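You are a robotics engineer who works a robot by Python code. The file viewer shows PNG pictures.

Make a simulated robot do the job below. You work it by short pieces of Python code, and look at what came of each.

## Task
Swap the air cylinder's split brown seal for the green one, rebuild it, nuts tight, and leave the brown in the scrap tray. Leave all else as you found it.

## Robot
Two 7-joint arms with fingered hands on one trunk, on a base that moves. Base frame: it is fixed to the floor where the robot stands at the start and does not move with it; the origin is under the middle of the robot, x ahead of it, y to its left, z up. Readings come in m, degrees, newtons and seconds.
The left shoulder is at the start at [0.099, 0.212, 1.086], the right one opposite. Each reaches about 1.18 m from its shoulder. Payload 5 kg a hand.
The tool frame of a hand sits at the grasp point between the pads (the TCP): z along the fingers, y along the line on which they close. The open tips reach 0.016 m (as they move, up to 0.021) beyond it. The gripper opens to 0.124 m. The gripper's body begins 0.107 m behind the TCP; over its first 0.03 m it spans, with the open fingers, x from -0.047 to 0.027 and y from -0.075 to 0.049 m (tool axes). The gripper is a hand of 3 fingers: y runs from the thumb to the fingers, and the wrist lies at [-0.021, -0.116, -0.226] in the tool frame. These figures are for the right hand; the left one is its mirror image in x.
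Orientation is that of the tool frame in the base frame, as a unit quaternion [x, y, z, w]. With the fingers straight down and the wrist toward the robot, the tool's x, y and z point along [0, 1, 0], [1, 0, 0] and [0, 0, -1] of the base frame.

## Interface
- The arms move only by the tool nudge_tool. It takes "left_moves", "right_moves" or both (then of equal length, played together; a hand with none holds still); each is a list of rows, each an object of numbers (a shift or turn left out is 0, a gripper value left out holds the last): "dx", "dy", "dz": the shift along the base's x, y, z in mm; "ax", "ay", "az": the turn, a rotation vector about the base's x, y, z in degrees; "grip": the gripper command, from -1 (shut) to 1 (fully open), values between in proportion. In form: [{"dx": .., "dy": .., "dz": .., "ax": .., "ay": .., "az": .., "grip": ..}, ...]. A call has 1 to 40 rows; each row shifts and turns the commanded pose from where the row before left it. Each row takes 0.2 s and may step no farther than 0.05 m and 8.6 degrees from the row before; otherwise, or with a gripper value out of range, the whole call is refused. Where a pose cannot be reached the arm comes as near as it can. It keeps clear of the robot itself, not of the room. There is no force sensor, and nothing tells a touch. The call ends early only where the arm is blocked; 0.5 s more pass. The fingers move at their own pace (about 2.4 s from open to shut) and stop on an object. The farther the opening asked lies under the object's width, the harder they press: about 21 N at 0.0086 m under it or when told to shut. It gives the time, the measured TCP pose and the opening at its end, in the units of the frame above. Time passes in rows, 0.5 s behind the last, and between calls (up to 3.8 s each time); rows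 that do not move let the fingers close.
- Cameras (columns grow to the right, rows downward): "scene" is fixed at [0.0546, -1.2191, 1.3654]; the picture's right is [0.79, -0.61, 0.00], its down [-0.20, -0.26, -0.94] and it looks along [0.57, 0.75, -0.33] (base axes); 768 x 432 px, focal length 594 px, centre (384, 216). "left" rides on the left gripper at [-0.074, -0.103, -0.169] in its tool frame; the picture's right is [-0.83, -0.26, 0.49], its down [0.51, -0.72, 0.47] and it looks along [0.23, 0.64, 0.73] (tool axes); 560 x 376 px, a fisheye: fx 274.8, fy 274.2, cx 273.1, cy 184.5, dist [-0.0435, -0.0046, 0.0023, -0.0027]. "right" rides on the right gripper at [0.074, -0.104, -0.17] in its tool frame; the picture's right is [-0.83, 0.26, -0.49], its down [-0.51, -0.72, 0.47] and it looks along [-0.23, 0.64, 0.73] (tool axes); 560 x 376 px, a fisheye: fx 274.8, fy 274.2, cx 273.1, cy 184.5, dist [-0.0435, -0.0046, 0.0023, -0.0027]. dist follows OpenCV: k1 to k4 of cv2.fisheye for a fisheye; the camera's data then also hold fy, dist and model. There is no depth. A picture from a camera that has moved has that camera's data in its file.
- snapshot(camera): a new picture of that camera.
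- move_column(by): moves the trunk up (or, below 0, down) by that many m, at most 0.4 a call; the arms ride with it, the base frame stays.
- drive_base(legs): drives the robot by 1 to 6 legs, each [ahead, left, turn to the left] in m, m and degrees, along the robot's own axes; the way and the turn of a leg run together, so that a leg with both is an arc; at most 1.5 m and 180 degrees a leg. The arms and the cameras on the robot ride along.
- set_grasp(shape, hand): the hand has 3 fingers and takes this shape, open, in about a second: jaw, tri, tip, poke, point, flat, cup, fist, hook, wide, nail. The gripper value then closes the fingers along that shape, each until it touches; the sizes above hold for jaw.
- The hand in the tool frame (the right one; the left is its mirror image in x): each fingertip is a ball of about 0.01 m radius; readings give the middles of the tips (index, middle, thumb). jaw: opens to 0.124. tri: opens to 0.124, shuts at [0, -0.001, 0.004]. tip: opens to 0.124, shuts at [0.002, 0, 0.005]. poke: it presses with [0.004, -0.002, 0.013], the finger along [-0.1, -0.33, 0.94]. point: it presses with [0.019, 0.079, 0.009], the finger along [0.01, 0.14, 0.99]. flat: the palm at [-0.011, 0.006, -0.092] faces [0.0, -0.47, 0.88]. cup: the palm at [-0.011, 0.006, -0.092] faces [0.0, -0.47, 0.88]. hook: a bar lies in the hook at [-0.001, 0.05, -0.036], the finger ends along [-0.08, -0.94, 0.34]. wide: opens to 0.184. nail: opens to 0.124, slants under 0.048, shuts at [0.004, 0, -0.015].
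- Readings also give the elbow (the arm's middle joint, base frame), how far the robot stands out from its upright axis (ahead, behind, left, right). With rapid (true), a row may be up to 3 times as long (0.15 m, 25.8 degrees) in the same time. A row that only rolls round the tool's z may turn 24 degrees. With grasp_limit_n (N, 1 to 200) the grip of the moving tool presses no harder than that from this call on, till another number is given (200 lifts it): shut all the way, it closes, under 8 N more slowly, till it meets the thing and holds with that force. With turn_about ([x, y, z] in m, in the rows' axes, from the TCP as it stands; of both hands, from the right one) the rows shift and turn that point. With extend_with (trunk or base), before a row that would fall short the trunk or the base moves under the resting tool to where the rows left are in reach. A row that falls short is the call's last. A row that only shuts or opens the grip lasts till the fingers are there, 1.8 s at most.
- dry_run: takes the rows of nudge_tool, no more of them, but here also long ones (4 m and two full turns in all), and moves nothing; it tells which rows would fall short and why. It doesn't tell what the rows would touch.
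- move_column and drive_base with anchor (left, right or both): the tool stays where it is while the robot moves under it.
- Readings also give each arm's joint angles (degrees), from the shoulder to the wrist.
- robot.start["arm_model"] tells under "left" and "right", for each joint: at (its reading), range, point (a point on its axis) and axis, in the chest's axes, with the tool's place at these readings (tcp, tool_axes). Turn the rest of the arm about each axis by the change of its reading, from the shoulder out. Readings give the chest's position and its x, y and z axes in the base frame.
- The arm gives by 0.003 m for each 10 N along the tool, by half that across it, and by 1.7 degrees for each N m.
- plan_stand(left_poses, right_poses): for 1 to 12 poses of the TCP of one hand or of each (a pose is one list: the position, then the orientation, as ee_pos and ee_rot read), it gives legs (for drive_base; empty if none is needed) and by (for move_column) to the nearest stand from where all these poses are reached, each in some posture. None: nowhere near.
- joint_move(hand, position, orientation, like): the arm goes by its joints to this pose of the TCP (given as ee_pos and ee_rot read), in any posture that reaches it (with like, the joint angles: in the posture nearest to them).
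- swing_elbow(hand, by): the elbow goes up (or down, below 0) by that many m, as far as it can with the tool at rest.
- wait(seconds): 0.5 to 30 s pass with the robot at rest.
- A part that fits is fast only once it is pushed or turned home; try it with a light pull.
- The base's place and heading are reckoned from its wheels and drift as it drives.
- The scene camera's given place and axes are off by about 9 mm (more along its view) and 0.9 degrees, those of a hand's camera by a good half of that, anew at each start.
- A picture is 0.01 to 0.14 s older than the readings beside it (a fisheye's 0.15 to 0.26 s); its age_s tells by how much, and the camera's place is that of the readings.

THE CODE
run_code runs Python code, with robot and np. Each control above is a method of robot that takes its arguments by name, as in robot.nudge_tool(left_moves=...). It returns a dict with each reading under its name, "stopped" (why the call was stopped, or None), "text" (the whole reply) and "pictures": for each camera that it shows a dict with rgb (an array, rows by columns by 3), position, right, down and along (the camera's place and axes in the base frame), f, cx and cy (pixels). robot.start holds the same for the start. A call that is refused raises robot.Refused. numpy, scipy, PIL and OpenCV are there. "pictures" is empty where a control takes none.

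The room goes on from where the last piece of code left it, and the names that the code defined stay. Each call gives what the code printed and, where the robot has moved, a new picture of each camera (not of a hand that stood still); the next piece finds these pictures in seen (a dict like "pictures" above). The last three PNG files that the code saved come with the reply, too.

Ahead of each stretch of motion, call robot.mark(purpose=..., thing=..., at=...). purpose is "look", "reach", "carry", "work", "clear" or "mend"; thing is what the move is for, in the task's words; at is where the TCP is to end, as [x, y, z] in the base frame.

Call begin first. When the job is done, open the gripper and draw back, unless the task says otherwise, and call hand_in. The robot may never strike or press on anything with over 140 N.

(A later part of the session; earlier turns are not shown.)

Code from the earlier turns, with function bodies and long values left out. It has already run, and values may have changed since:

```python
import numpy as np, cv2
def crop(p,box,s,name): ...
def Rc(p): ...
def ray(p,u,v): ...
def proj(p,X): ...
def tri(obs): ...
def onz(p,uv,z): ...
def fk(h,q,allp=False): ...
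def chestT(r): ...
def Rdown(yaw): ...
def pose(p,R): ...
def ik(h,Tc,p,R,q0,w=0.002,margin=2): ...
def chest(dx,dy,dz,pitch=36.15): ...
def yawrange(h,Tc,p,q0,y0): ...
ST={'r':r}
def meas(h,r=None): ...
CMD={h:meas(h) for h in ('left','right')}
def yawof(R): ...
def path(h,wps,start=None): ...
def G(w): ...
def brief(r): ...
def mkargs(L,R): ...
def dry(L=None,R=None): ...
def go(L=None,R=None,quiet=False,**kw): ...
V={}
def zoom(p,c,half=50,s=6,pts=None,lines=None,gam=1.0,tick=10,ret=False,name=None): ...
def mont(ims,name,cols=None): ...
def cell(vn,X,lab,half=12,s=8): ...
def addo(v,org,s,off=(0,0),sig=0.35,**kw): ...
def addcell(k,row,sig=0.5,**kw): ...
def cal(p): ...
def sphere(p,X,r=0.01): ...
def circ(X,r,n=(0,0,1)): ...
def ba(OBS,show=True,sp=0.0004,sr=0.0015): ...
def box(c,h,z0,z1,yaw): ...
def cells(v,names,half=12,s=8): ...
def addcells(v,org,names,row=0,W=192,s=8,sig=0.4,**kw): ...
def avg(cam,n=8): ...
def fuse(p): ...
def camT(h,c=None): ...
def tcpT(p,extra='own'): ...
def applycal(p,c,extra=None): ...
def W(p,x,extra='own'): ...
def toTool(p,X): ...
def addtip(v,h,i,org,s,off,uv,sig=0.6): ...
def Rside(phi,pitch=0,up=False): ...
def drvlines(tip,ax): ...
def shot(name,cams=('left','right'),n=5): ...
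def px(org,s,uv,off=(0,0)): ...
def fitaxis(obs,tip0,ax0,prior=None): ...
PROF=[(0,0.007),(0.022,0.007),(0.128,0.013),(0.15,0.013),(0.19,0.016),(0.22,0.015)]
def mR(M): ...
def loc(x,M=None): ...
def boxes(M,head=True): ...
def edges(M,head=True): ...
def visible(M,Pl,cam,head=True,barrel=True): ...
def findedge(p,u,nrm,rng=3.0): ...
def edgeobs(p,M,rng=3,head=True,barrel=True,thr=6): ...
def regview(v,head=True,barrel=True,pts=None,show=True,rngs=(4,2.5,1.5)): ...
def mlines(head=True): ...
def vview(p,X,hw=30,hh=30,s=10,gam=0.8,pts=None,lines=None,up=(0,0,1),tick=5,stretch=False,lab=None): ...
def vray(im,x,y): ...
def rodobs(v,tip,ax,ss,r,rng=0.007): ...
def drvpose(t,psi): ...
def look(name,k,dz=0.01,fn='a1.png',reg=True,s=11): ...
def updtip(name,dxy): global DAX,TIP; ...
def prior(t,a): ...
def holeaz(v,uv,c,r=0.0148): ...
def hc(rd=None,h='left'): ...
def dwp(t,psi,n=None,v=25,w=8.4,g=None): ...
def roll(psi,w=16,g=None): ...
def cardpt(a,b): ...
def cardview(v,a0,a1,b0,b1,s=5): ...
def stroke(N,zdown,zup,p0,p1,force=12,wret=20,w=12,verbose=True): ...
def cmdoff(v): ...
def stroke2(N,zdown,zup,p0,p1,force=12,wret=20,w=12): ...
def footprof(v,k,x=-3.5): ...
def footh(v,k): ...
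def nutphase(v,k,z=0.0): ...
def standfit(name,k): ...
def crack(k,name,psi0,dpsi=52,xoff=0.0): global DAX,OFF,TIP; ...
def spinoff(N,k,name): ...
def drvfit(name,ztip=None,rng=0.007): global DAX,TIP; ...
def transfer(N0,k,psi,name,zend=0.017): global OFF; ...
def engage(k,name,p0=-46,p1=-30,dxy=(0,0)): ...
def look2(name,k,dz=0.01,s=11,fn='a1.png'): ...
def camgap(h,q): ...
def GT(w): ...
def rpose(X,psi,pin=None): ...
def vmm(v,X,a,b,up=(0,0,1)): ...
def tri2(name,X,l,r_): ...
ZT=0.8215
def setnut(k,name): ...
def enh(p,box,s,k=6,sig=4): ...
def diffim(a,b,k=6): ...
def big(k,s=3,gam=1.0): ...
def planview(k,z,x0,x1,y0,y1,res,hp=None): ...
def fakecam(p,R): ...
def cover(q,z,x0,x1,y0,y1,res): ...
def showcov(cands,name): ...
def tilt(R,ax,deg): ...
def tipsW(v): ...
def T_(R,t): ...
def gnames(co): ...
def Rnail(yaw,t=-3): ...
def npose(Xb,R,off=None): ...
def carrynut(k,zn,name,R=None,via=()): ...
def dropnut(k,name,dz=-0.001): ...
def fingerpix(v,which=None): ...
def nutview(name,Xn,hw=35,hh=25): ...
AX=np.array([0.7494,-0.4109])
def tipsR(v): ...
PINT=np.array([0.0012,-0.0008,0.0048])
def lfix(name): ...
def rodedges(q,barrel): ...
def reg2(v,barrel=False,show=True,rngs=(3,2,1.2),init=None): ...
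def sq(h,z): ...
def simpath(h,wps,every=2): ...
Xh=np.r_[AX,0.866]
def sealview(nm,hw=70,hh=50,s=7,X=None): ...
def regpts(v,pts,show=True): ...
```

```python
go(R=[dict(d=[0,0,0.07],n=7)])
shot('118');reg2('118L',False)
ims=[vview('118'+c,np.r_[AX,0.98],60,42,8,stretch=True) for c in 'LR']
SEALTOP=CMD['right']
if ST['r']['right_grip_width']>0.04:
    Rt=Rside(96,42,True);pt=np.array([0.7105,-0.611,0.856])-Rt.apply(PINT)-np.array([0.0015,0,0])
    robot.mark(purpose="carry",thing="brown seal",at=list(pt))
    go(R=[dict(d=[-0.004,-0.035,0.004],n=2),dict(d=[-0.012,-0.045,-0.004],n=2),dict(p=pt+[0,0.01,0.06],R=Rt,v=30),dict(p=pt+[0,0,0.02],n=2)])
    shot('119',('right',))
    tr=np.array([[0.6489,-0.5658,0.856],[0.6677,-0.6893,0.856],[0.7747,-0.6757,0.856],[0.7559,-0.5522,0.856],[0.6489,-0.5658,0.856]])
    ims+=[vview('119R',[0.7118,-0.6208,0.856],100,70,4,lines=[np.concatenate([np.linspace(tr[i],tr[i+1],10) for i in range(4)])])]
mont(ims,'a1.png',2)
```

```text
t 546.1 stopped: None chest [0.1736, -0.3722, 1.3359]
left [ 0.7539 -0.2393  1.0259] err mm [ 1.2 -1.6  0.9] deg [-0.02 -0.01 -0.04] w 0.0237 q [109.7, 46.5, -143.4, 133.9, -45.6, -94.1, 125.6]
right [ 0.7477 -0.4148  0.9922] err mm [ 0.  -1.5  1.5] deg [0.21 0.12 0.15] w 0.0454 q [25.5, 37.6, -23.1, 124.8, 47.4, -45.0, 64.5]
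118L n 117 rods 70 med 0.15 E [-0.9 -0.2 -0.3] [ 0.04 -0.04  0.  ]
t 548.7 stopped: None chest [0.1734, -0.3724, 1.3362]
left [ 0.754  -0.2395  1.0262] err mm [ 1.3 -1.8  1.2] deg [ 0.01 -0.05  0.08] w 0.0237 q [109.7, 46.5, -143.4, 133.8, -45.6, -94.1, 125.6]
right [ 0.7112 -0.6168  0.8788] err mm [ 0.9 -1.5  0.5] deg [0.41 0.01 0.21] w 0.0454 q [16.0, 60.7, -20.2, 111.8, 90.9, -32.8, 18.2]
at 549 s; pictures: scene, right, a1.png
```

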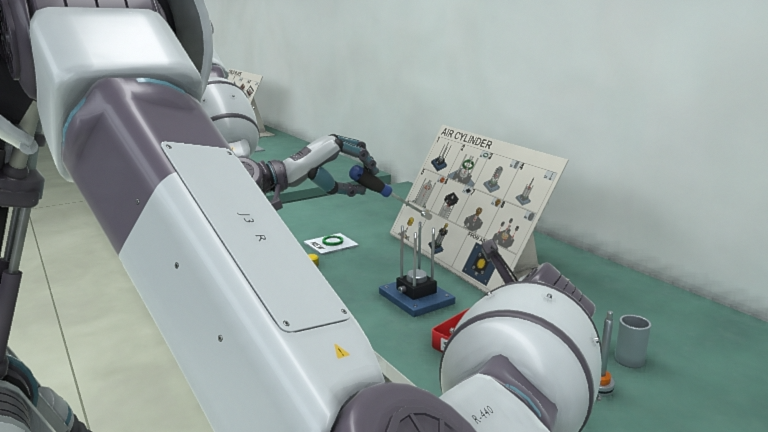

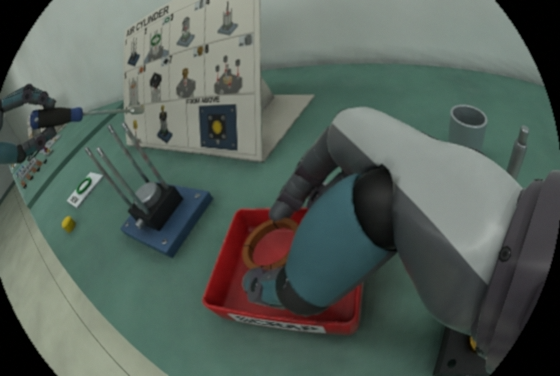

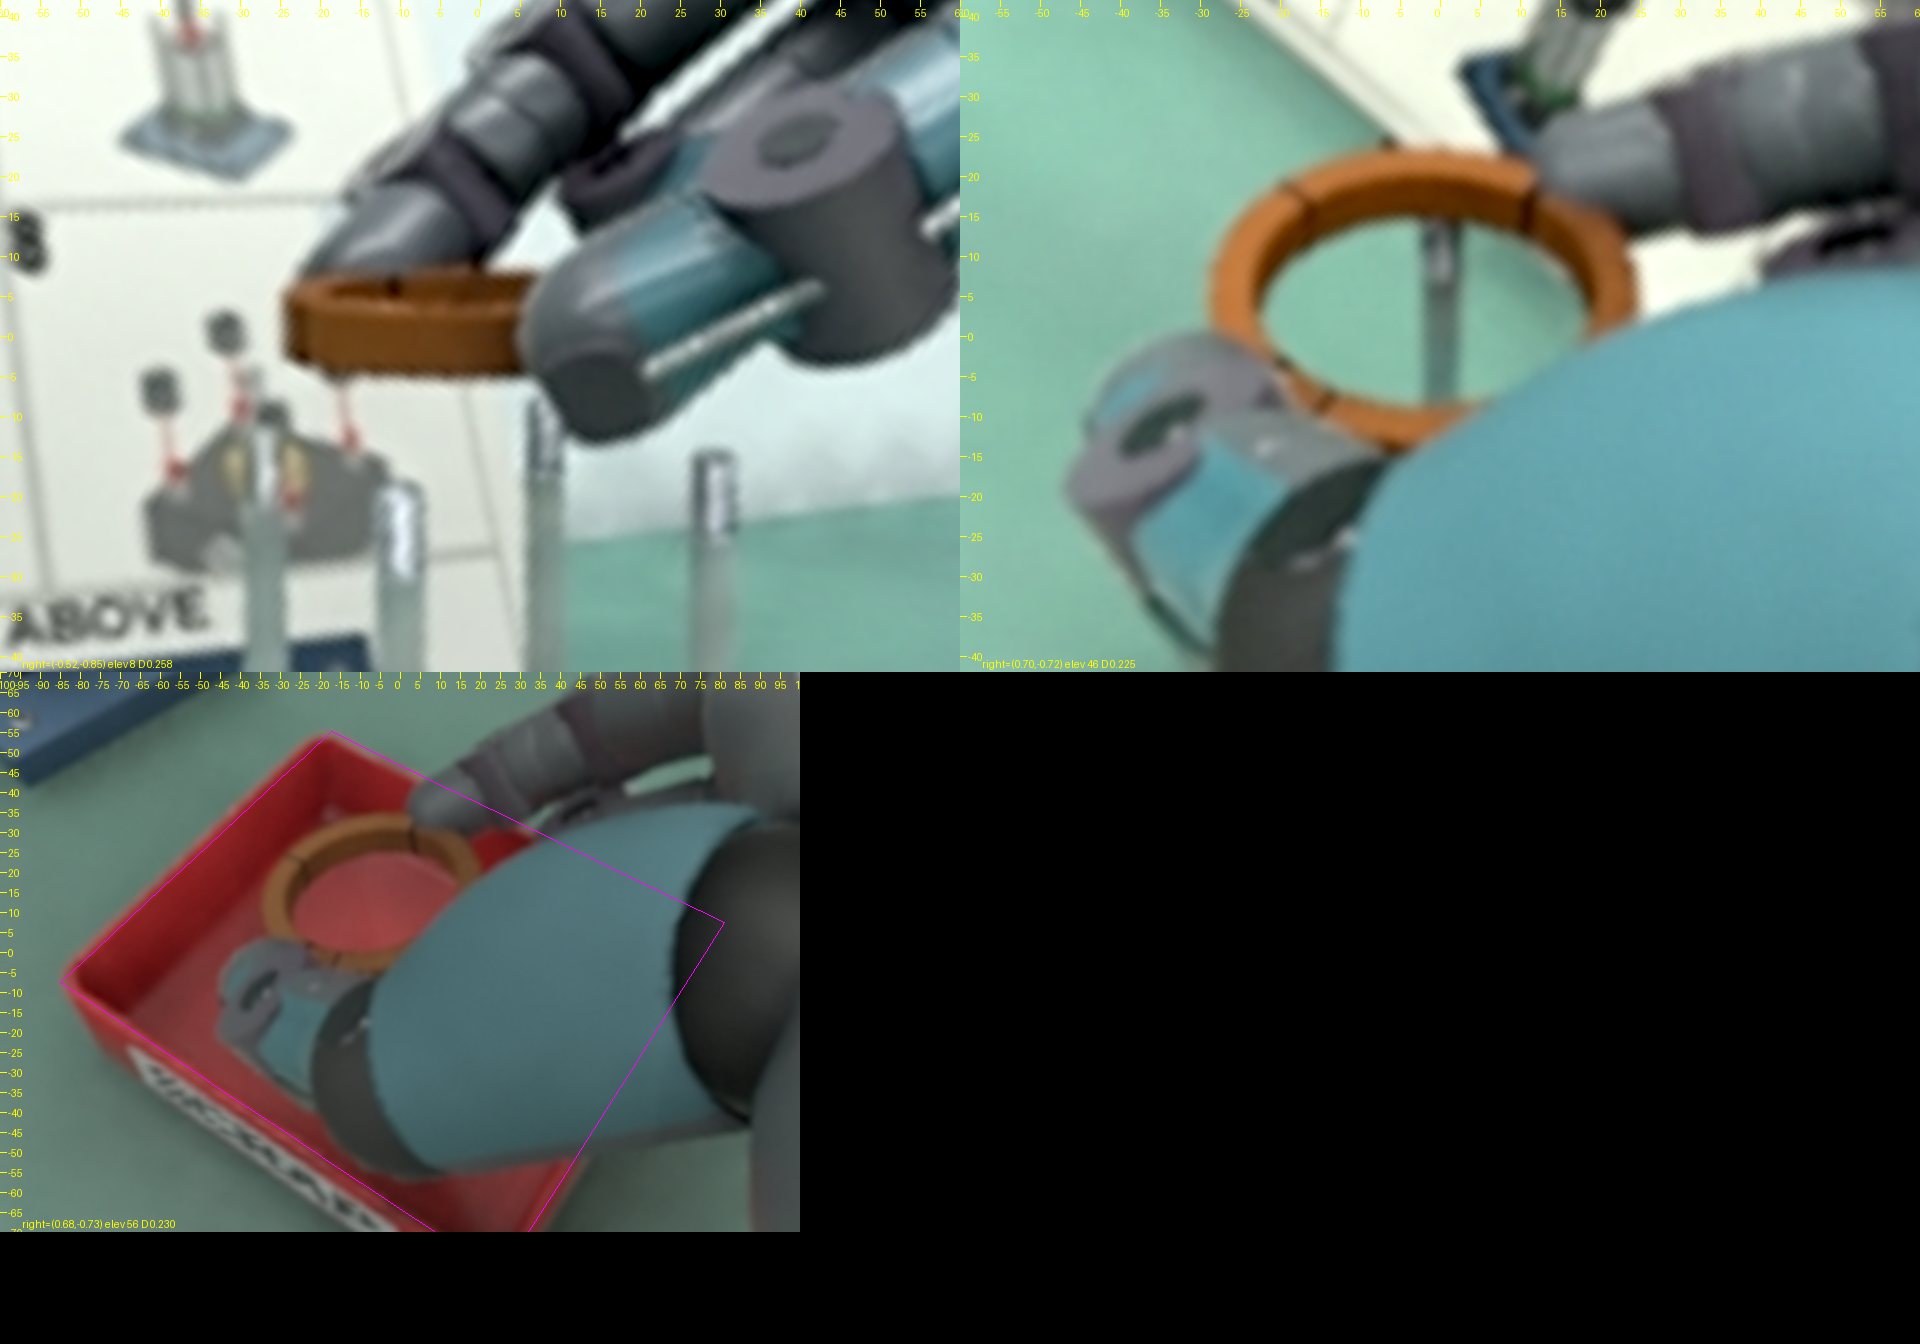

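```python
go(R=[dict(p=pt+[-0.001,0,-0.002],n=3)])
go(R=[dict(n=1,g=GT(0.057))])
robot.mark(purpose="clear",thing="brown seal",at=list(pt+[0,0,0.06]))
go(R=[dict(d=[0,-0.005,0.06],n=2)],quiet=True)
shot('120',('right',))
ims=[vview('120R',[0.7118,-0.6208,0.83],100,70,4)]
reg2('118R',False,init=V['117R']['extra']);print(tipsR('118'))
ims+=[vview('118L',np.r_[AX,0.98],60,35,8,stretch=True,lines=[sphere(V['118L'],x,0.0095) for x in tipsR('118')]+[circ(np.r_[AX,z],0.026) for z in(0.979,0.987)])]
mont(ims,'a1.png',2)
```

```text
t 549.7 stopped: None chest [0.1735, -0.3724, 1.3362]
left [ 0.754  -0.2395  1.0259] err mm [ 1.3 -1.8  0.9] deg [ 0.01 -0.05  0.08] w 0.0247 q [109.7, 46.5, -143.4, 133.8, -45.6, -94.1, 125.6]
right [ 0.7097 -0.6173  0.8558] err mm [ 0.4 -2.  -0.5] deg [0.41 0.01 0.21] w 0.0458 q [15.4, 59.0, -20.9, 110.0, 91.2, -32.3, 15.4]
t 551.0 stopped: None chest [0.1734, -0.3723, 1.3362]
left [ 0.7539 -0.2394  1.0258] err mm [ 1.2 -1.7  0.8] deg [-0.02 -0.01 -0.04] w 0.0233 q [109.7, 46.5, -143.4, 133.8, -45.6, -94.1, 125.7]
right [ 0.7098 -0.6172  0.8563] err mm [ 0.5 -1.9 -0. ] deg [0.26 0.07 0.06] w 0.0556 q [15.4, 59.1, -20.9, 110.1, 91.1, -32.4, 15.6]
118R n 73 rods 19 med 0.31 E [ 2.2 -0.  -2.1] [-0.01 -0.06  0.04]
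[array([ 0.7812, -0.4121,  0.9886]), array([ 0.7432, -0.482 ,  1.015 ]), array([ 0.7178, -0.4099,  0.99  ])]
at 552 s; pictures: scene, right, a1.png
```

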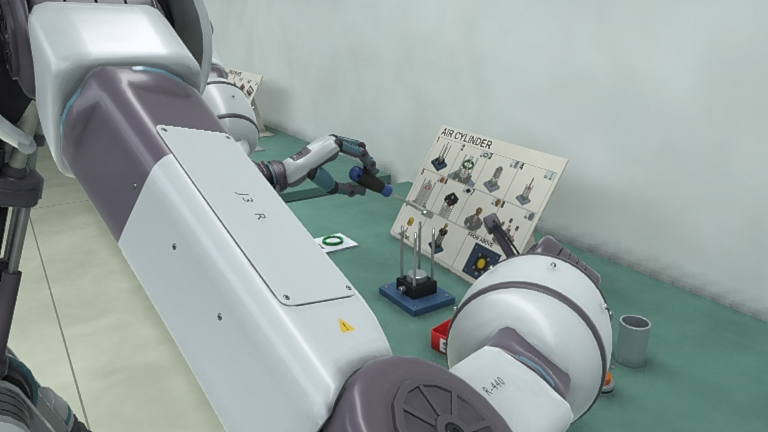

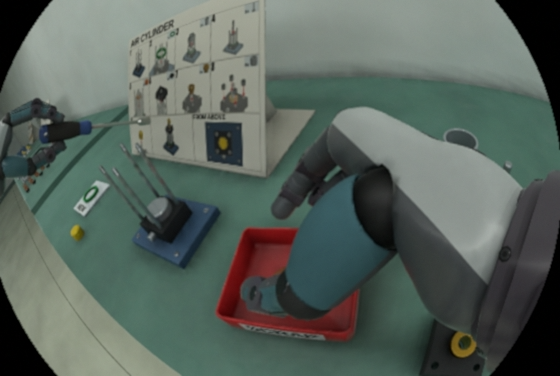

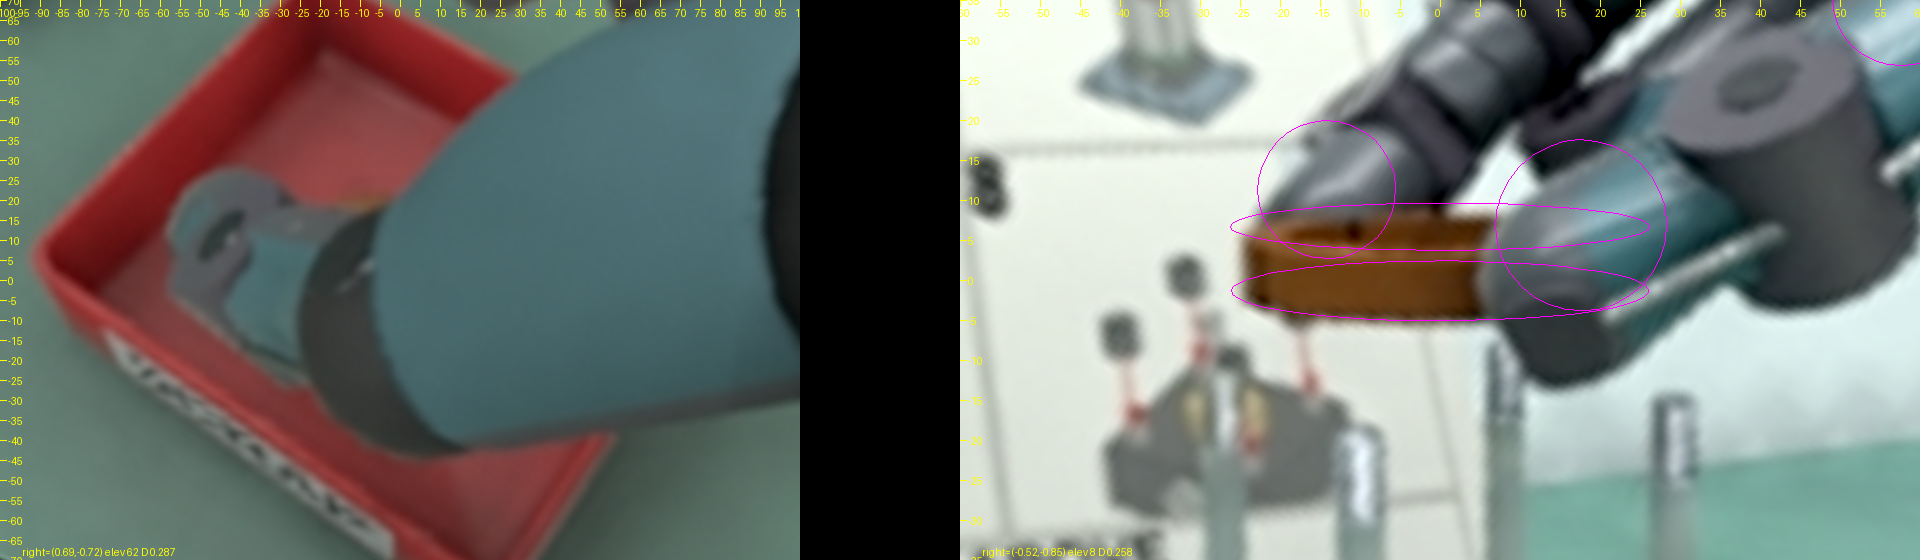

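```python
shot('121',('left',))
mont([zoom(V[k],(290,255),(70,60),5) for k in ('71L','109L','121L')],'a1.png')
GS=np.array([0.775,-0.070]);Rg=Rside(92,30,True)
pgr=np.r_[GS,ZT+0.012]-Rg.apply(PINT)-np.array([0.0015,0,-0.001])
PLO,RLO=CMD['left']
wR=[dict(p=[0.72,-0.58,1.0],R=Rg,n=3,g=GT(0.076)),dict(p=[0.77,-0.11,1.0],n=12),dict(p=pgr+[0,-0.005,0.06],n=4),dict(p=pgr+[0,0,0.02],n=2)]
wL=[dict(n=3),dict(p=PLO+[0.026,0.34,0.0],n=11),dict(d=[0,0,-0.02],n=5)]
dry(L=wL,R=wR);simpath('right',wR,3);simpath('left',wL,4)
```

```text
21 rows: every row is in reach
left fingertips at the last pose, as now bent (base frame): [[0.791, 0.089, 1.021], [0.794, 0.113, 1.019], [0.769, 0.102, 0.981]]
right fingertips at the last pose, as now bent (base frame): [[0.813, -0.07, 0.854], [0.773, -0.133, 0.875], [0.736, -0.075, 0.855]]
0 [ 0.713 -0.607  0.944] q [ 16.  64. -17. 117.  92. -32.  26.] elbow [ 0.22 -1.01  1.11] wrist [ 0.61 -0.81  1.07] e 0.0 (np.float64(0.101), np.float64(0.046))
3 [ 0.724 -0.541  1.   ] q [ 22.  60. -21. 122.  83. -30.  43.] elbow [ 0.25 -0.99  1.09] wrist [ 0.62 -0.75  1.09] e 0.0 (np.float64(0.093), np.float64(0.061))
6 [ 0.737 -0.423  1.   ] q [ 30.  46. -29. 124.  58. -39.  61.] elbow [ 0.3  -0.92  1.  ] wrist [ 0.63 -0.63  1.09] e 0.0 (np.float64(0.078), np.float64(0.079))
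9 [ 0.749 -0.306  1.   ] q [ 35.  31. -35. 122.  42. -48.  68.] elbow [ 0.35 -0.81  0.94] wrist [ 0.64 -0.52  1.09] e 0.0 (np.float64(0.066), np.float64(0.089))
12 [ 0.762 -0.188  1.   ] q [ 39.  17. -41. 116.  30. -52.  72.] elbow [ 0.39 -0.7   0.91] wrist [ 0.65 -0.4   1.09] e 0.0 (np.float64(0.059), np.float64(0.094))
15 [ 0.771 -0.102  0.974] q [ 40.   8. -45. 107.  23. -50.  72.] elbow [ 0.4  -0.63  0.9 ] wrist [ 0.66 -0.31  1.07] e 0.0 (np.float64(0.059), np.float64(0.094))
18 [ 0.774 -0.08   0.896] q [ 37.   7. -47.  99.  21. -41.  70.] elbow [ 0.38 -0.61  0.89] wrist [ 0.67 -0.29  0.99] e 0.0 (np.float64(0.067), np.float64(0.088))
20 [ 0.774 -0.075  0.856] q [ 36.   6. -48.  95.  21. -36.  69.] elbow [ 0.37 -0.61  0.89] wrist [ 0.67 -0.28  0.95] e 0.0 (np.float64(0.072), np.float64(0.084))
0 [ 0.753 -0.238  1.025] q [ 110.   47. -143.  134.  -46.  -94.  126.] elbow [0.54 0.17 1.32] wrist [ 0.51 -0.17  1.04] e 0.0 (np.float64(0.068), np.float64(0.088))
4 [ 0.757 -0.176  1.025] q [ 111.   57. -145.  133.  -52.  -85.  128.] elbow [0.47 0.23 1.32] wrist [ 0.51 -0.11  1.04] e 0.0 (np.float64(0.061), np.float64(0.093))
8 [ 0.767 -0.052  1.025] q [ 115.   76. -145.  127.  -63.  -65.  136.] elbow [0.33 0.3  1.32] wrist [0.52 0.01 1.04] e 0.0 (np.float64(0.061), np.float64(0.094))
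12 [0.776 0.071 1.025] q [ 120.   89. -144.  118.  -77.  -50.  152.] elbow [0.23 0.32 1.31] wrist [0.53 0.14 1.04] e 0.0 (np.float64(0.079), np.float64(0.079))
16 [0.779 0.102 1.013] q [ 120.   90. -145.  114.  -81.  -49.  157.] elbow [0.23 0.32 1.31] wrist [0.53 0.17 1.03] e 0.0 (np.float64(0.085), np.float64(0.072))
18 [0.779 0.102 1.005] q [ 119.   88. -145.  113.  -81.  -51.  158.] elbow [0.23 0.32 1.31] wrist [0.53 0.17 1.02] e 0.0 (np.float64(0.085), np.float64(0.072))
at 552 s; pictures: scene
```

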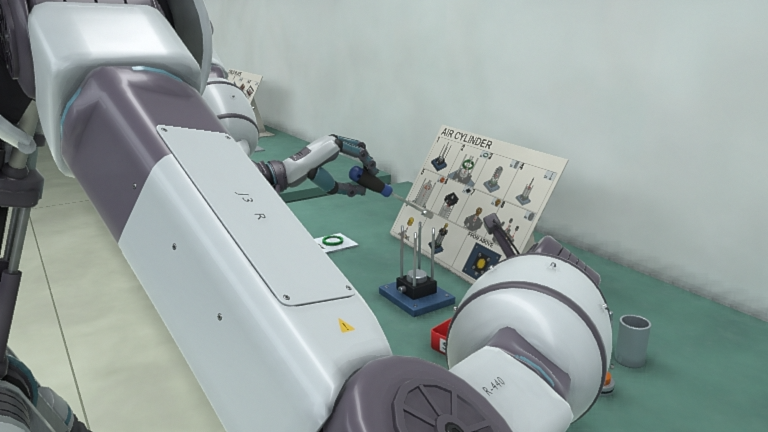

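```python
mont([zoom(V[k],(290,255),(70,60),4) for k in ('71L','109L','121L')],'a1.png')
print(PROF)
```

```text
[(0, 0.007), (0.022, 0.007), (0.128, 0.013), (0.15, 0.013), (0.19, 0.016), (0.22, 0.015)]
at 552 s; pictures: a1.png
```

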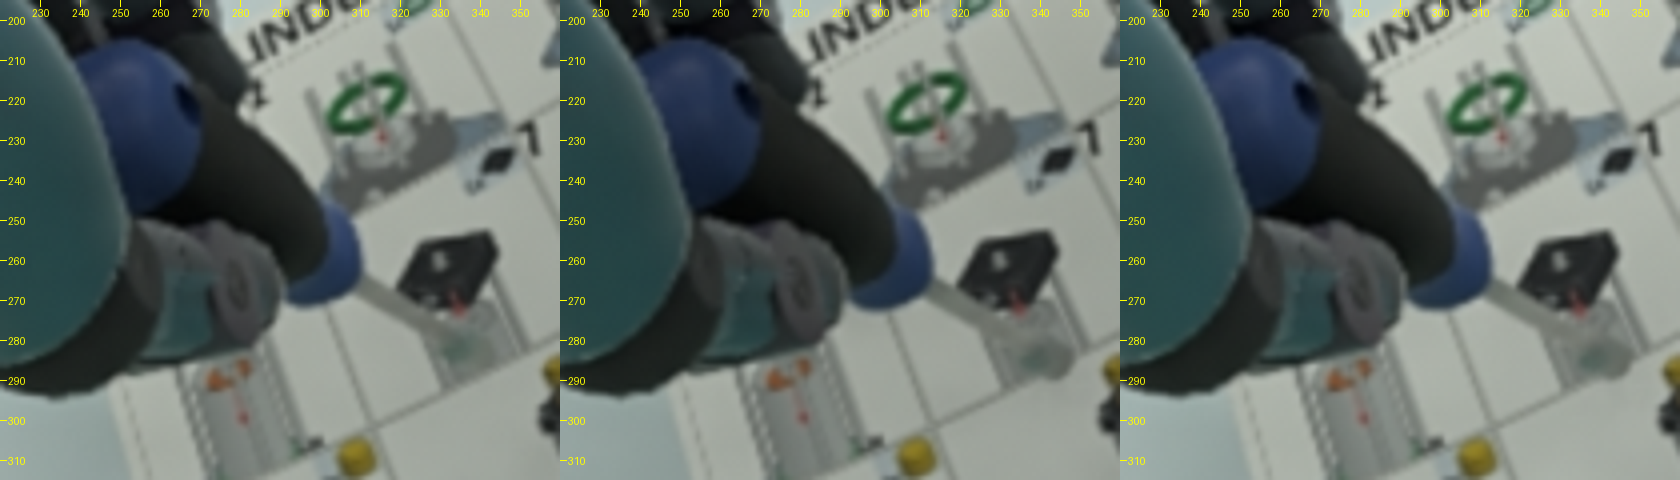

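```python
robot.mark(purpose="reach",thing="green seal",at=list(pgr))
go(L=wL,R=wR+[dict(n=2)])
print(ST['r']['right_elbow'])
shot('122',('left','right','scene'))
Xg=np.r_[GS,ZT+0.009]
print(tipsR('122'))
mont([vview('122'+c,Xg,65,45,7,stretch=True,pts=[Xg],lines=[sphere(V['122'+c],x,0.0095) for x in tipsR('122')]+[circ(Xg,0.026)]) for c in 'LR'],'a1.png')
```

```text
t 556.8 stopped: None chest [0.1733, -0.3723, 1.3363]
left [0.7794 0.1011 1.0062] err mm [ 0.7 -1.2  1.2] deg [-0.02 -0.01 -0.04] w 0.0228 q [92.4, 89.0, -118.3, 113.4, -81.7, -49.9, 157.6]
right [ 0.7738 -0.0763  0.8559] err mm [-0.7 -1.6  0. ] deg [ 0.39 -0.33  0.05] w 0.0729 q [39.3, 8.9, -52.2, 94.6, 19.1, -34.2, 75.2]
[0.39, -0.6354, 0.8986]
[array([ 0.8219, -0.0704,  0.8544]), array([ 0.7713, -0.1316,  0.8735]), array([ 0.7245, -0.075 ,  0.8552])]
at 557 s; pictures: scene, right, left, a1.png
```

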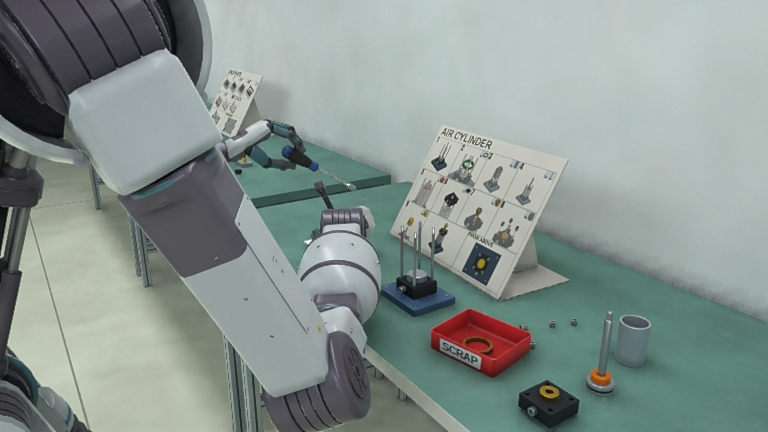

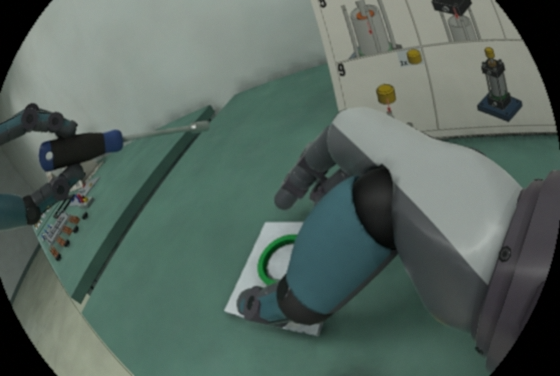

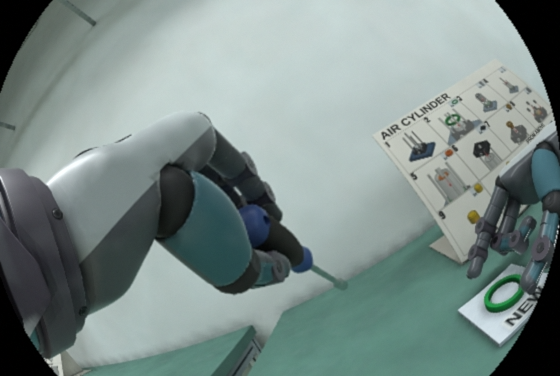

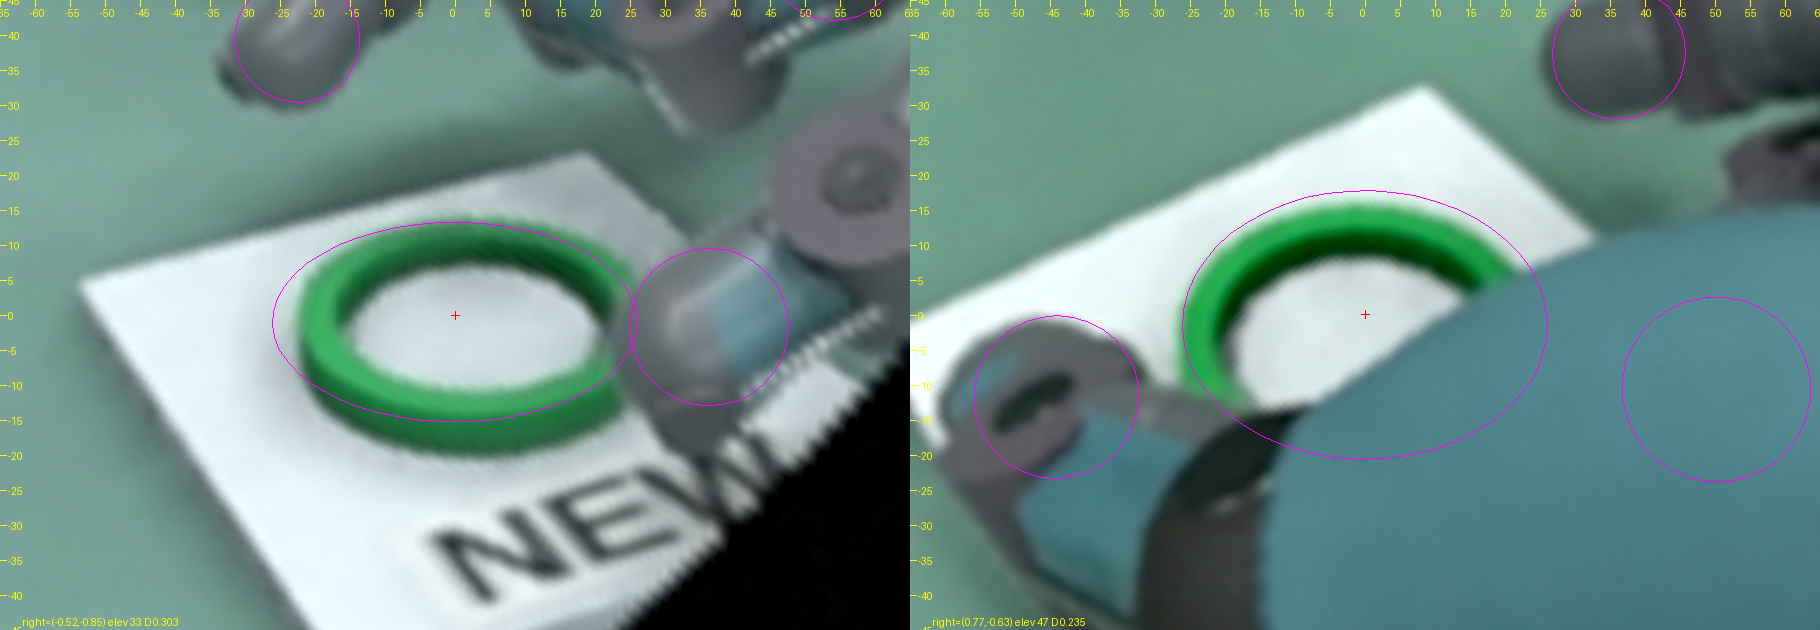

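```python
g_=tri2('122',Xg,(2.8,0.3),(-1,-2.2));fi_=tri2('122',Xg,(-23.3,37.8),(34.5,37.5));th_=tri2('122',Xg,(33.5,-2),(-47,-11))
print(g_,fi_,th_)
for k in '122L','122R':
    o,d=ray(cal(V[k]),*vmm(k,Xg,*( (2.8,0.3) if k[-1]=='L' else (-1,-2.2)))[1]);print(k,o+d*(ZT+0.0085-o[2])/d[2])
```

```text
(array([ 0.7723, -0.0719,  0.8313]), np.float64(0.4)) (array([ 0.821 , -0.0688,  0.8537]), np.float64(0.3)) (array([ 0.7237, -0.0723,  0.8555]), np.float64(1.2))
122L [ 0.7747 -0.0731  0.83  ]
122R [ 0.7726 -0.0713  0.83  ]
at 557 s; pictures: none, as the robot has not moved
```

```python
go(R=[dict(d=[0,-0.0014,-0.012],n=2,g=GT(0.059)),dict(d=[0,0,-0.0065],n=2),dict(n=2)])
shot('123')
Xg=np.array([0.7723,-0.0719,0.8313]);print(tipsR('123'))
mont([vview('123'+c,Xg,55,40,8,stretch=True,pts=[Xg],lines=[sphere(V['123'+c],x,0.0095) for x in tipsR('123')]+[circ(Xg,0.025)]) for c in 'LR'],'a1.png')
```

```text
t 558.5 stopped: None chest [0.1731, -0.3724, 1.3363]
left [0.7792 0.1011 1.006 ] err mm [ 0.5 -1.2  1. ] deg [ 0.01 -0.05  0.08] w 0.0224 q [92.4, 89.0, -118.3, 113.4, -81.7, -49.9, 157.6]
right [ 0.7741 -0.0783  0.8397] err mm [-0.4 -2.2  2.3] deg [ 0.57 -0.15  0.06] w 0.0586 q [38.8, 9.0, -52.5, 92.8, 19.5, -32.1, 74.5]
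[array([ 0.8129, -0.0728,  0.8369]), array([ 0.7726, -0.1344,  0.8555]), array([ 0.7335, -0.0755,  0.8384])]
at 559 s; pictures: scene, right, a1.png
```

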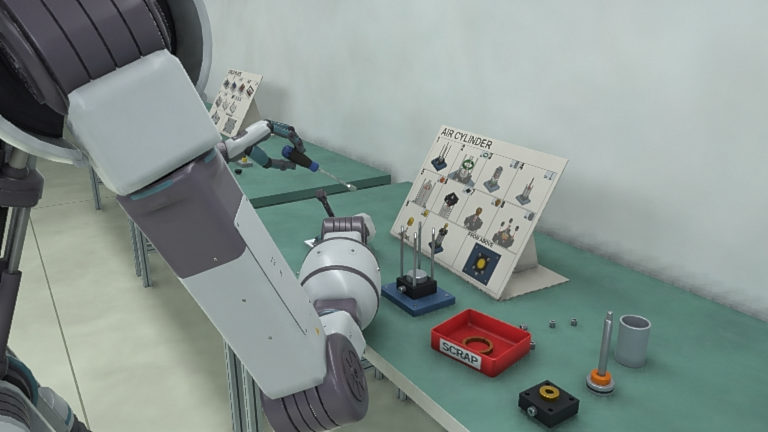

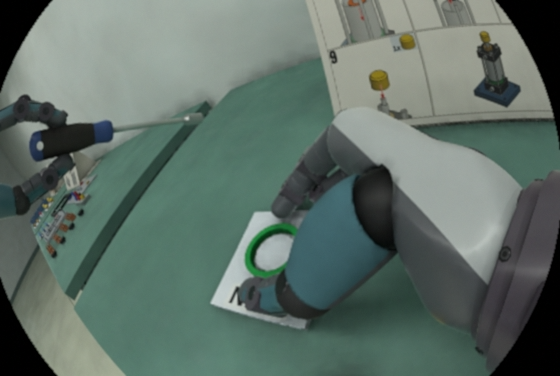

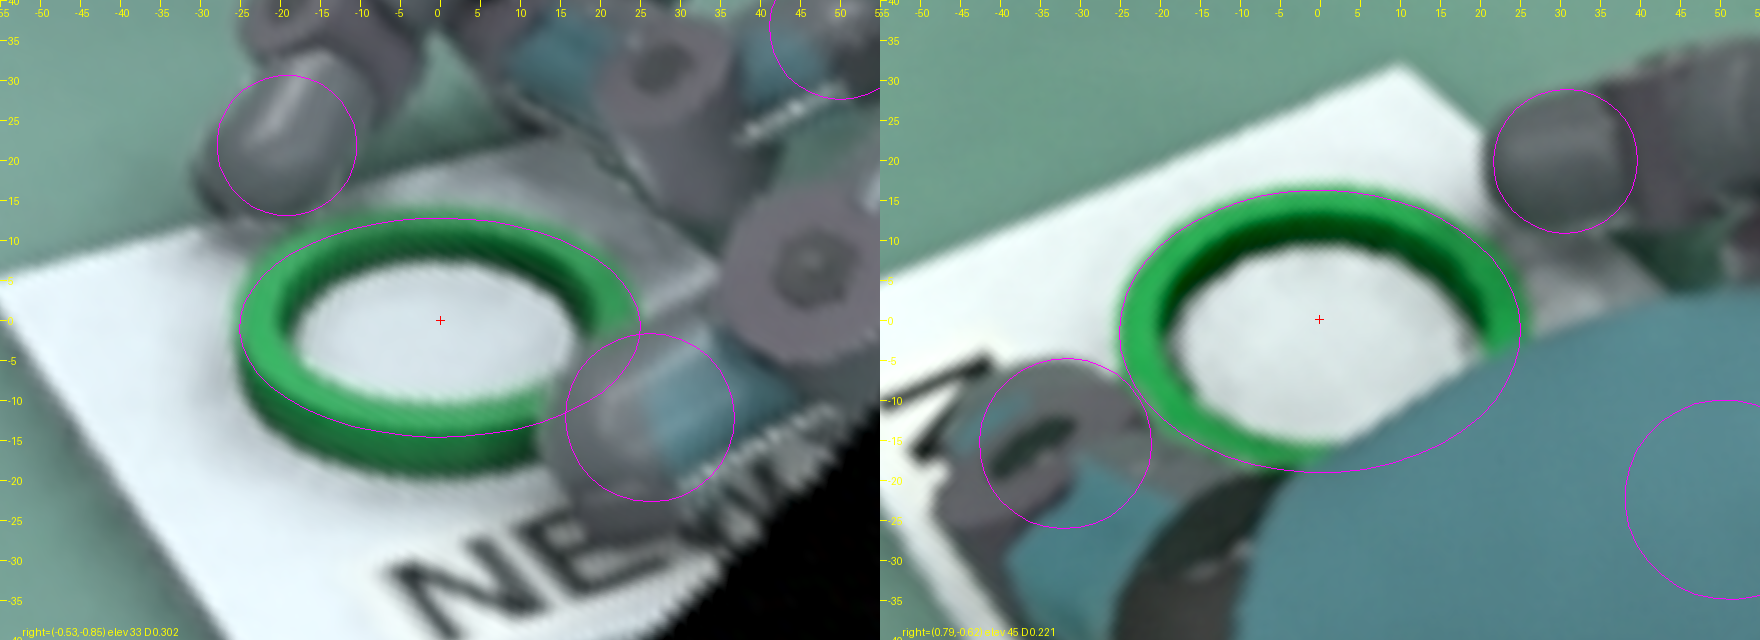

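```python
go(R=[dict(d=[0,0,-0.004],n=2),dict(n=1)])
shot('124');print(tipsR('124'))
go(R=[dict(n=1,g=-1)],grasp_limit_n=8);print(ST['r']['right_fingertips'])
GREENGRIP=CMD['right'];shot('125')
robot.mark(purpose="carry",thing="green seal",at=list(CMD['right'][0]+[0,0,0.012]))
go(R=[dict(d=[0,0,0.012],n=3),dict(n=1)])
shot('126');print(tipsR('126'))
mont([vview(n_+c,Xg,55,36,8,stretch=True,lab=n_+c,lines=[circ(Xg,0.025)]) for n_ in('124','125','126') for c in 'LR'],'a1.png',2)
```

```text
t 559.6 stopped: None chest [0.1724, -0.3742, 1.3358]
left [0.7784 0.1001 1.006 ] err mm [-0.3 -2.2  1. ] deg [ 0.09 -0.05 -0.06] w 0.0224 q [92.4, 89.0, -118.3, 113.4, -81.7, -50.0, 157.6]
right [ 0.7743 -0.0768  0.8384] err mm [-0.2 -0.7  5. ] deg [ 0.82 -0.4   0.01] w 0.0597 q [38.7, 9.0, -52.5, 92.6, 19.6, -31.4, 74.4]
[array([ 0.8127, -0.0711,  0.8376]), array([ 0.7723, -0.1338,  0.8545]), array([ 0.7326, -0.0745,  0.8393])]
t 560.4 stopped: None chest [0.1726, -0.3741, 1.3357]
left [0.7786 0.1001 1.006 ] err mm [-0.1 -2.2  1. ] deg [ 0.09 -0.05 -0.06] w 0.023 q [92.4, 89.0, -118.3, 113.4, -81.7, -49.9, 157.6]
right [ 0.7759 -0.0771  0.8392] err mm [ 1.4 -1.   5.8] deg [ 0.75 -0.47 -0.03] w 0.0523 q [38.8, 9.0, -52.5, 92.5, 19.6, -31.3, 74.3]
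[[0.0015, 0.0348, 0.005], [-0.0136, -0.004, -0.057], [0.0037, -0.0375, 0.0041]]
t 561.7 stopped: None chest [0.1742, -0.3725, 1.3362]
left [0.7793 0.1002 1.0063] err mm [ 0.6 -2.1  1.3] deg [-0.02 -0.01 -0.04] w 0.023 q [92.4, 89.0, -118.2, 113.4, -81.7, -49.9, 157.6]
right [ 0.7749 -0.0769  0.8463] err mm [ 0.4 -0.8  0.9] deg [ 0.46 -0.18 -0.05] w 0.0376 q [38.9, 8.8, -52.1, 93.6, 19.5, -33.1, 74.4]
[array([ 0.8014, -0.0714,  0.8464]), array([ 0.7737, -0.1416,  0.8685]), array([ 0.7469, -0.0757,  0.8447])]
at 562 s; pictures: scene, right, a1.png
```

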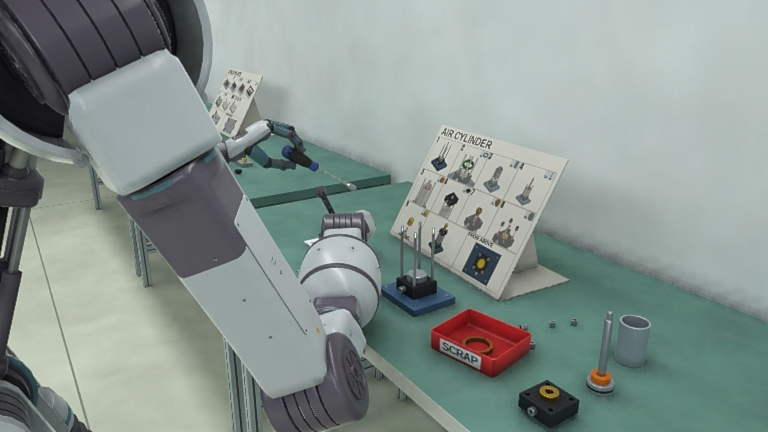

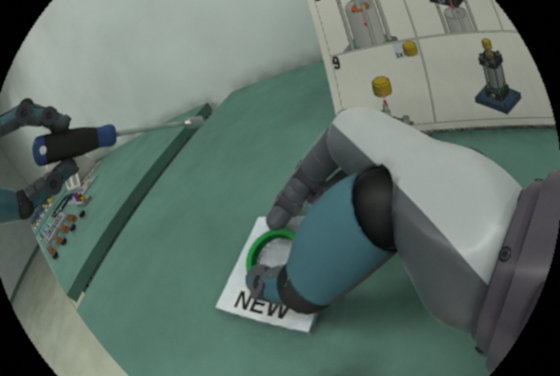

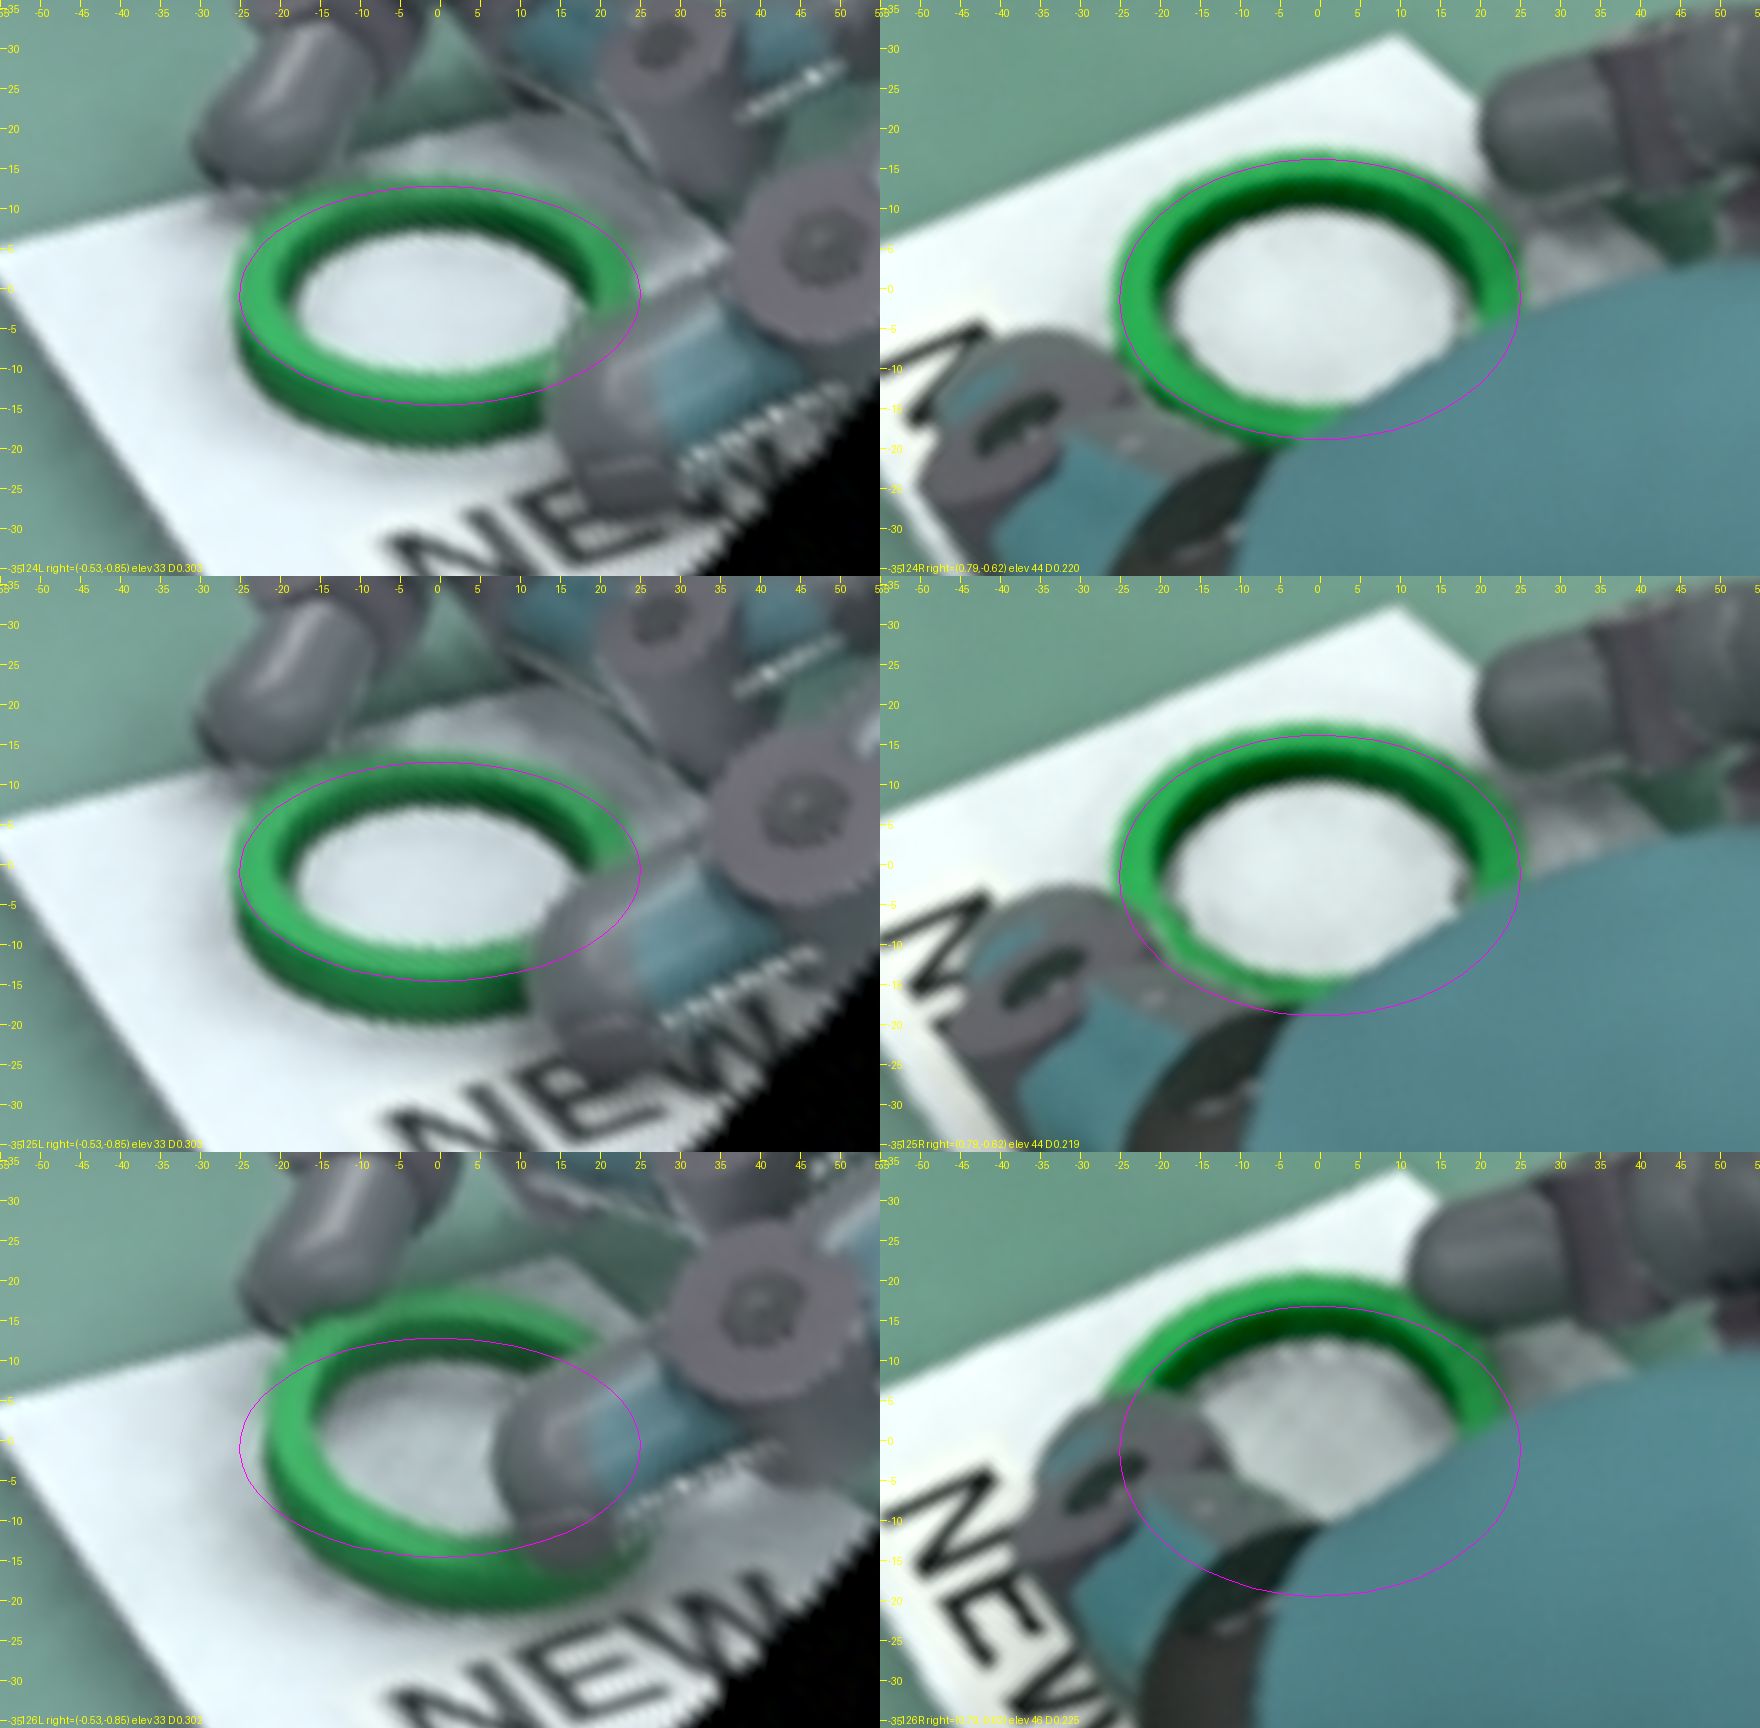

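```python
robot.mark(purpose="mend",thing="green seal",at=list(CMD['right'][0]))
go(R=[dict(n=1,g=GT(0.066))])
shot('127')
mont([vview('127'+c,Xg,55,36,8,stretch=True,lines=[circ(Xg,0.025)]) for c in 'LR'],'a1.png',2)
Rc2=Rside(-18,25,False);print(Rc2.as_matrix(),np.degrees((Rc2*Rg.inv()).magnitude()))
pg2=np.r_[Xg[:2],0.8348]-Rc2.apply(PINT)
Rmid=Rdown(45)
wR=[dict(d=[0,0,0.05],n=2),dict(p=[0.765,-0.085,0.93],R=Rmid),dict(p=pg2+[-0.005,0,0.06],R=Rc2),dict(p=pg2+[0,0,0.02],n=2)]
dry(R=wR+[dict(p=pg2)]);simpath('right',wR+[dict(p=pg2)],2)
```

```text
t 563.3 stopped: None chest [0.1742, -0.3724, 1.3362]
left [0.7793 0.1002 1.006 ] err mm [ 0.6 -2.1  1. ] deg [-0.02 -0.01 -0.04] w 0.023 q [92.4, 89.0, -118.3, 113.4, -81.7, -49.9, 157.6]
right [ 0.7749 -0.0769  0.846 ] err mm [ 0.4 -0.8  0.6] deg [ 0.5  -0.36 -0.06] w 0.064 q [38.9, 8.9, -52.2, 93.5, 19.5, -33.0, 74.4]
[[-0.4019  0.309   0.8619]
 [ 0.1306  0.9511 -0.2801]
 [-0.9063  0.     -0.4226]] 135.55029927207826
24 rows: every row is in reach
right fingertips at the last pose, as now bent (base frame): [[0.787, -0.033, 0.836], [0.725, -0.061, 0.875], [0.759, -0.114, 0.838]]
0 [ 0.774 -0.076  0.87 ] q [ 40.   9. -52.  96.  19. -37.  75.] elbow [ 0.39 -0.63  0.9 ] wrist [ 0.67 -0.29  0.96] e 0.0 (np.float64(0.067), np.float64(0.088))
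2 [ 0.774 -0.077  0.899] q [ 44.  10. -54.  99.  22. -43.  73.] elbow [ 0.43 -0.64  0.92] wrist [ 0.67 -0.28  1.01] e 0.0 (np.float64(0.064), np.float64(0.091))
4 [ 0.772 -0.079  0.906] q [ 52.  12. -60.  99.  26. -50.  65.] elbow [ 0.48 -0.65  0.95] wrist [ 0.69 -0.27  1.05] e 0.0 (np.float64(0.067), np.float64(0.088))
6 [ 0.77  -0.081  0.913] q [ 60.  12. -65.  99.  30. -56.  58.] elbow [ 0.53 -0.65  0.99] wrist [ 0.7  -0.25  1.08] e 0.0 (np.float64(0.075), np.float64(0.082))
8 [ 0.768 -0.082  0.92 ] q [ 67.  11. -69.  98.  34. -63.  50.] elbow [ 0.56 -0.64  1.03] wrist [ 0.7  -0.23  1.12] e 0.0 (np.float64(0.084), np.float64(0.072))
10 [ 0.766 -0.084  0.927] q [ 73.   8. -74.  97.  36. -69.  42.] elbow [ 0.59 -0.62  1.07] wrist [ 0.7  -0.2   1.14] e 0.0 (np.float64(0.094), np.float64(0.06))
12 [ 0.765 -0.083  0.926] q [ 77.   6. -80.  97.  32. -72.  37.] elbow [ 0.61 -0.6   1.1 ] wrist [ 0.68 -0.17  1.15] e 0.0 (np.float64(0.099), np.float64(0.051))
14 [ 0.765 -0.08   0.919] q [ 79.   5. -86.  98.  22. -74.  35.] elbow [ 0.62 -0.59  1.11] wrist [ 0.64 -0.15  1.13] e 0.0 (np.float64(0.1), np.float64(0.048))
16 [ 0.764 -0.077  0.912] q [ 81.   3. -94.  99.  12. -76.  33.] elbow [ 0.62 -0.57  1.12] wrist [ 0.6  -0.13  1.1 ] e 0.0 (np.float64(0.102), np.float64(0.044))
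18 [ 0.764 -0.073  0.905] q [  83.    1. -101.   99.    2.  -78.   30.] elbow [ 0.63 -0.56  1.13] wrist [ 0.57 -0.12  1.06] e 0.0 (np.float64(0.104), np.float64(0.04))
20 [ 0.764 -0.07   0.898] q [  84.   -2. -109.   97.   -8.  -80.   27.] elbow [ 0.63 -0.54  1.13] wrist [ 0.54 -0.12  1.01] e 0.0 (np.float64(0.105), np.float64(0.035))
22 [ 0.769 -0.07   0.858] q [  82.   -2. -111.   93.  -10.  -77.   29.] elbow [ 0.62 -0.53  1.11] wrist [ 0.55 -0.12  0.97] e 0.0 (np.float64(0.103), np.float64(0.041))
23 [ 0.769 -0.07   0.838] q [  81.   -3. -112.   91.  -12.  -76.   30.] elbow [ 0.61 -0.53  1.1 ] wrist [ 0.55 -0.12  0.95] e 0.0 (np.float64(0.102), np.float64(0.043))
at 563 s; pictures: scene, right, a1.png
```

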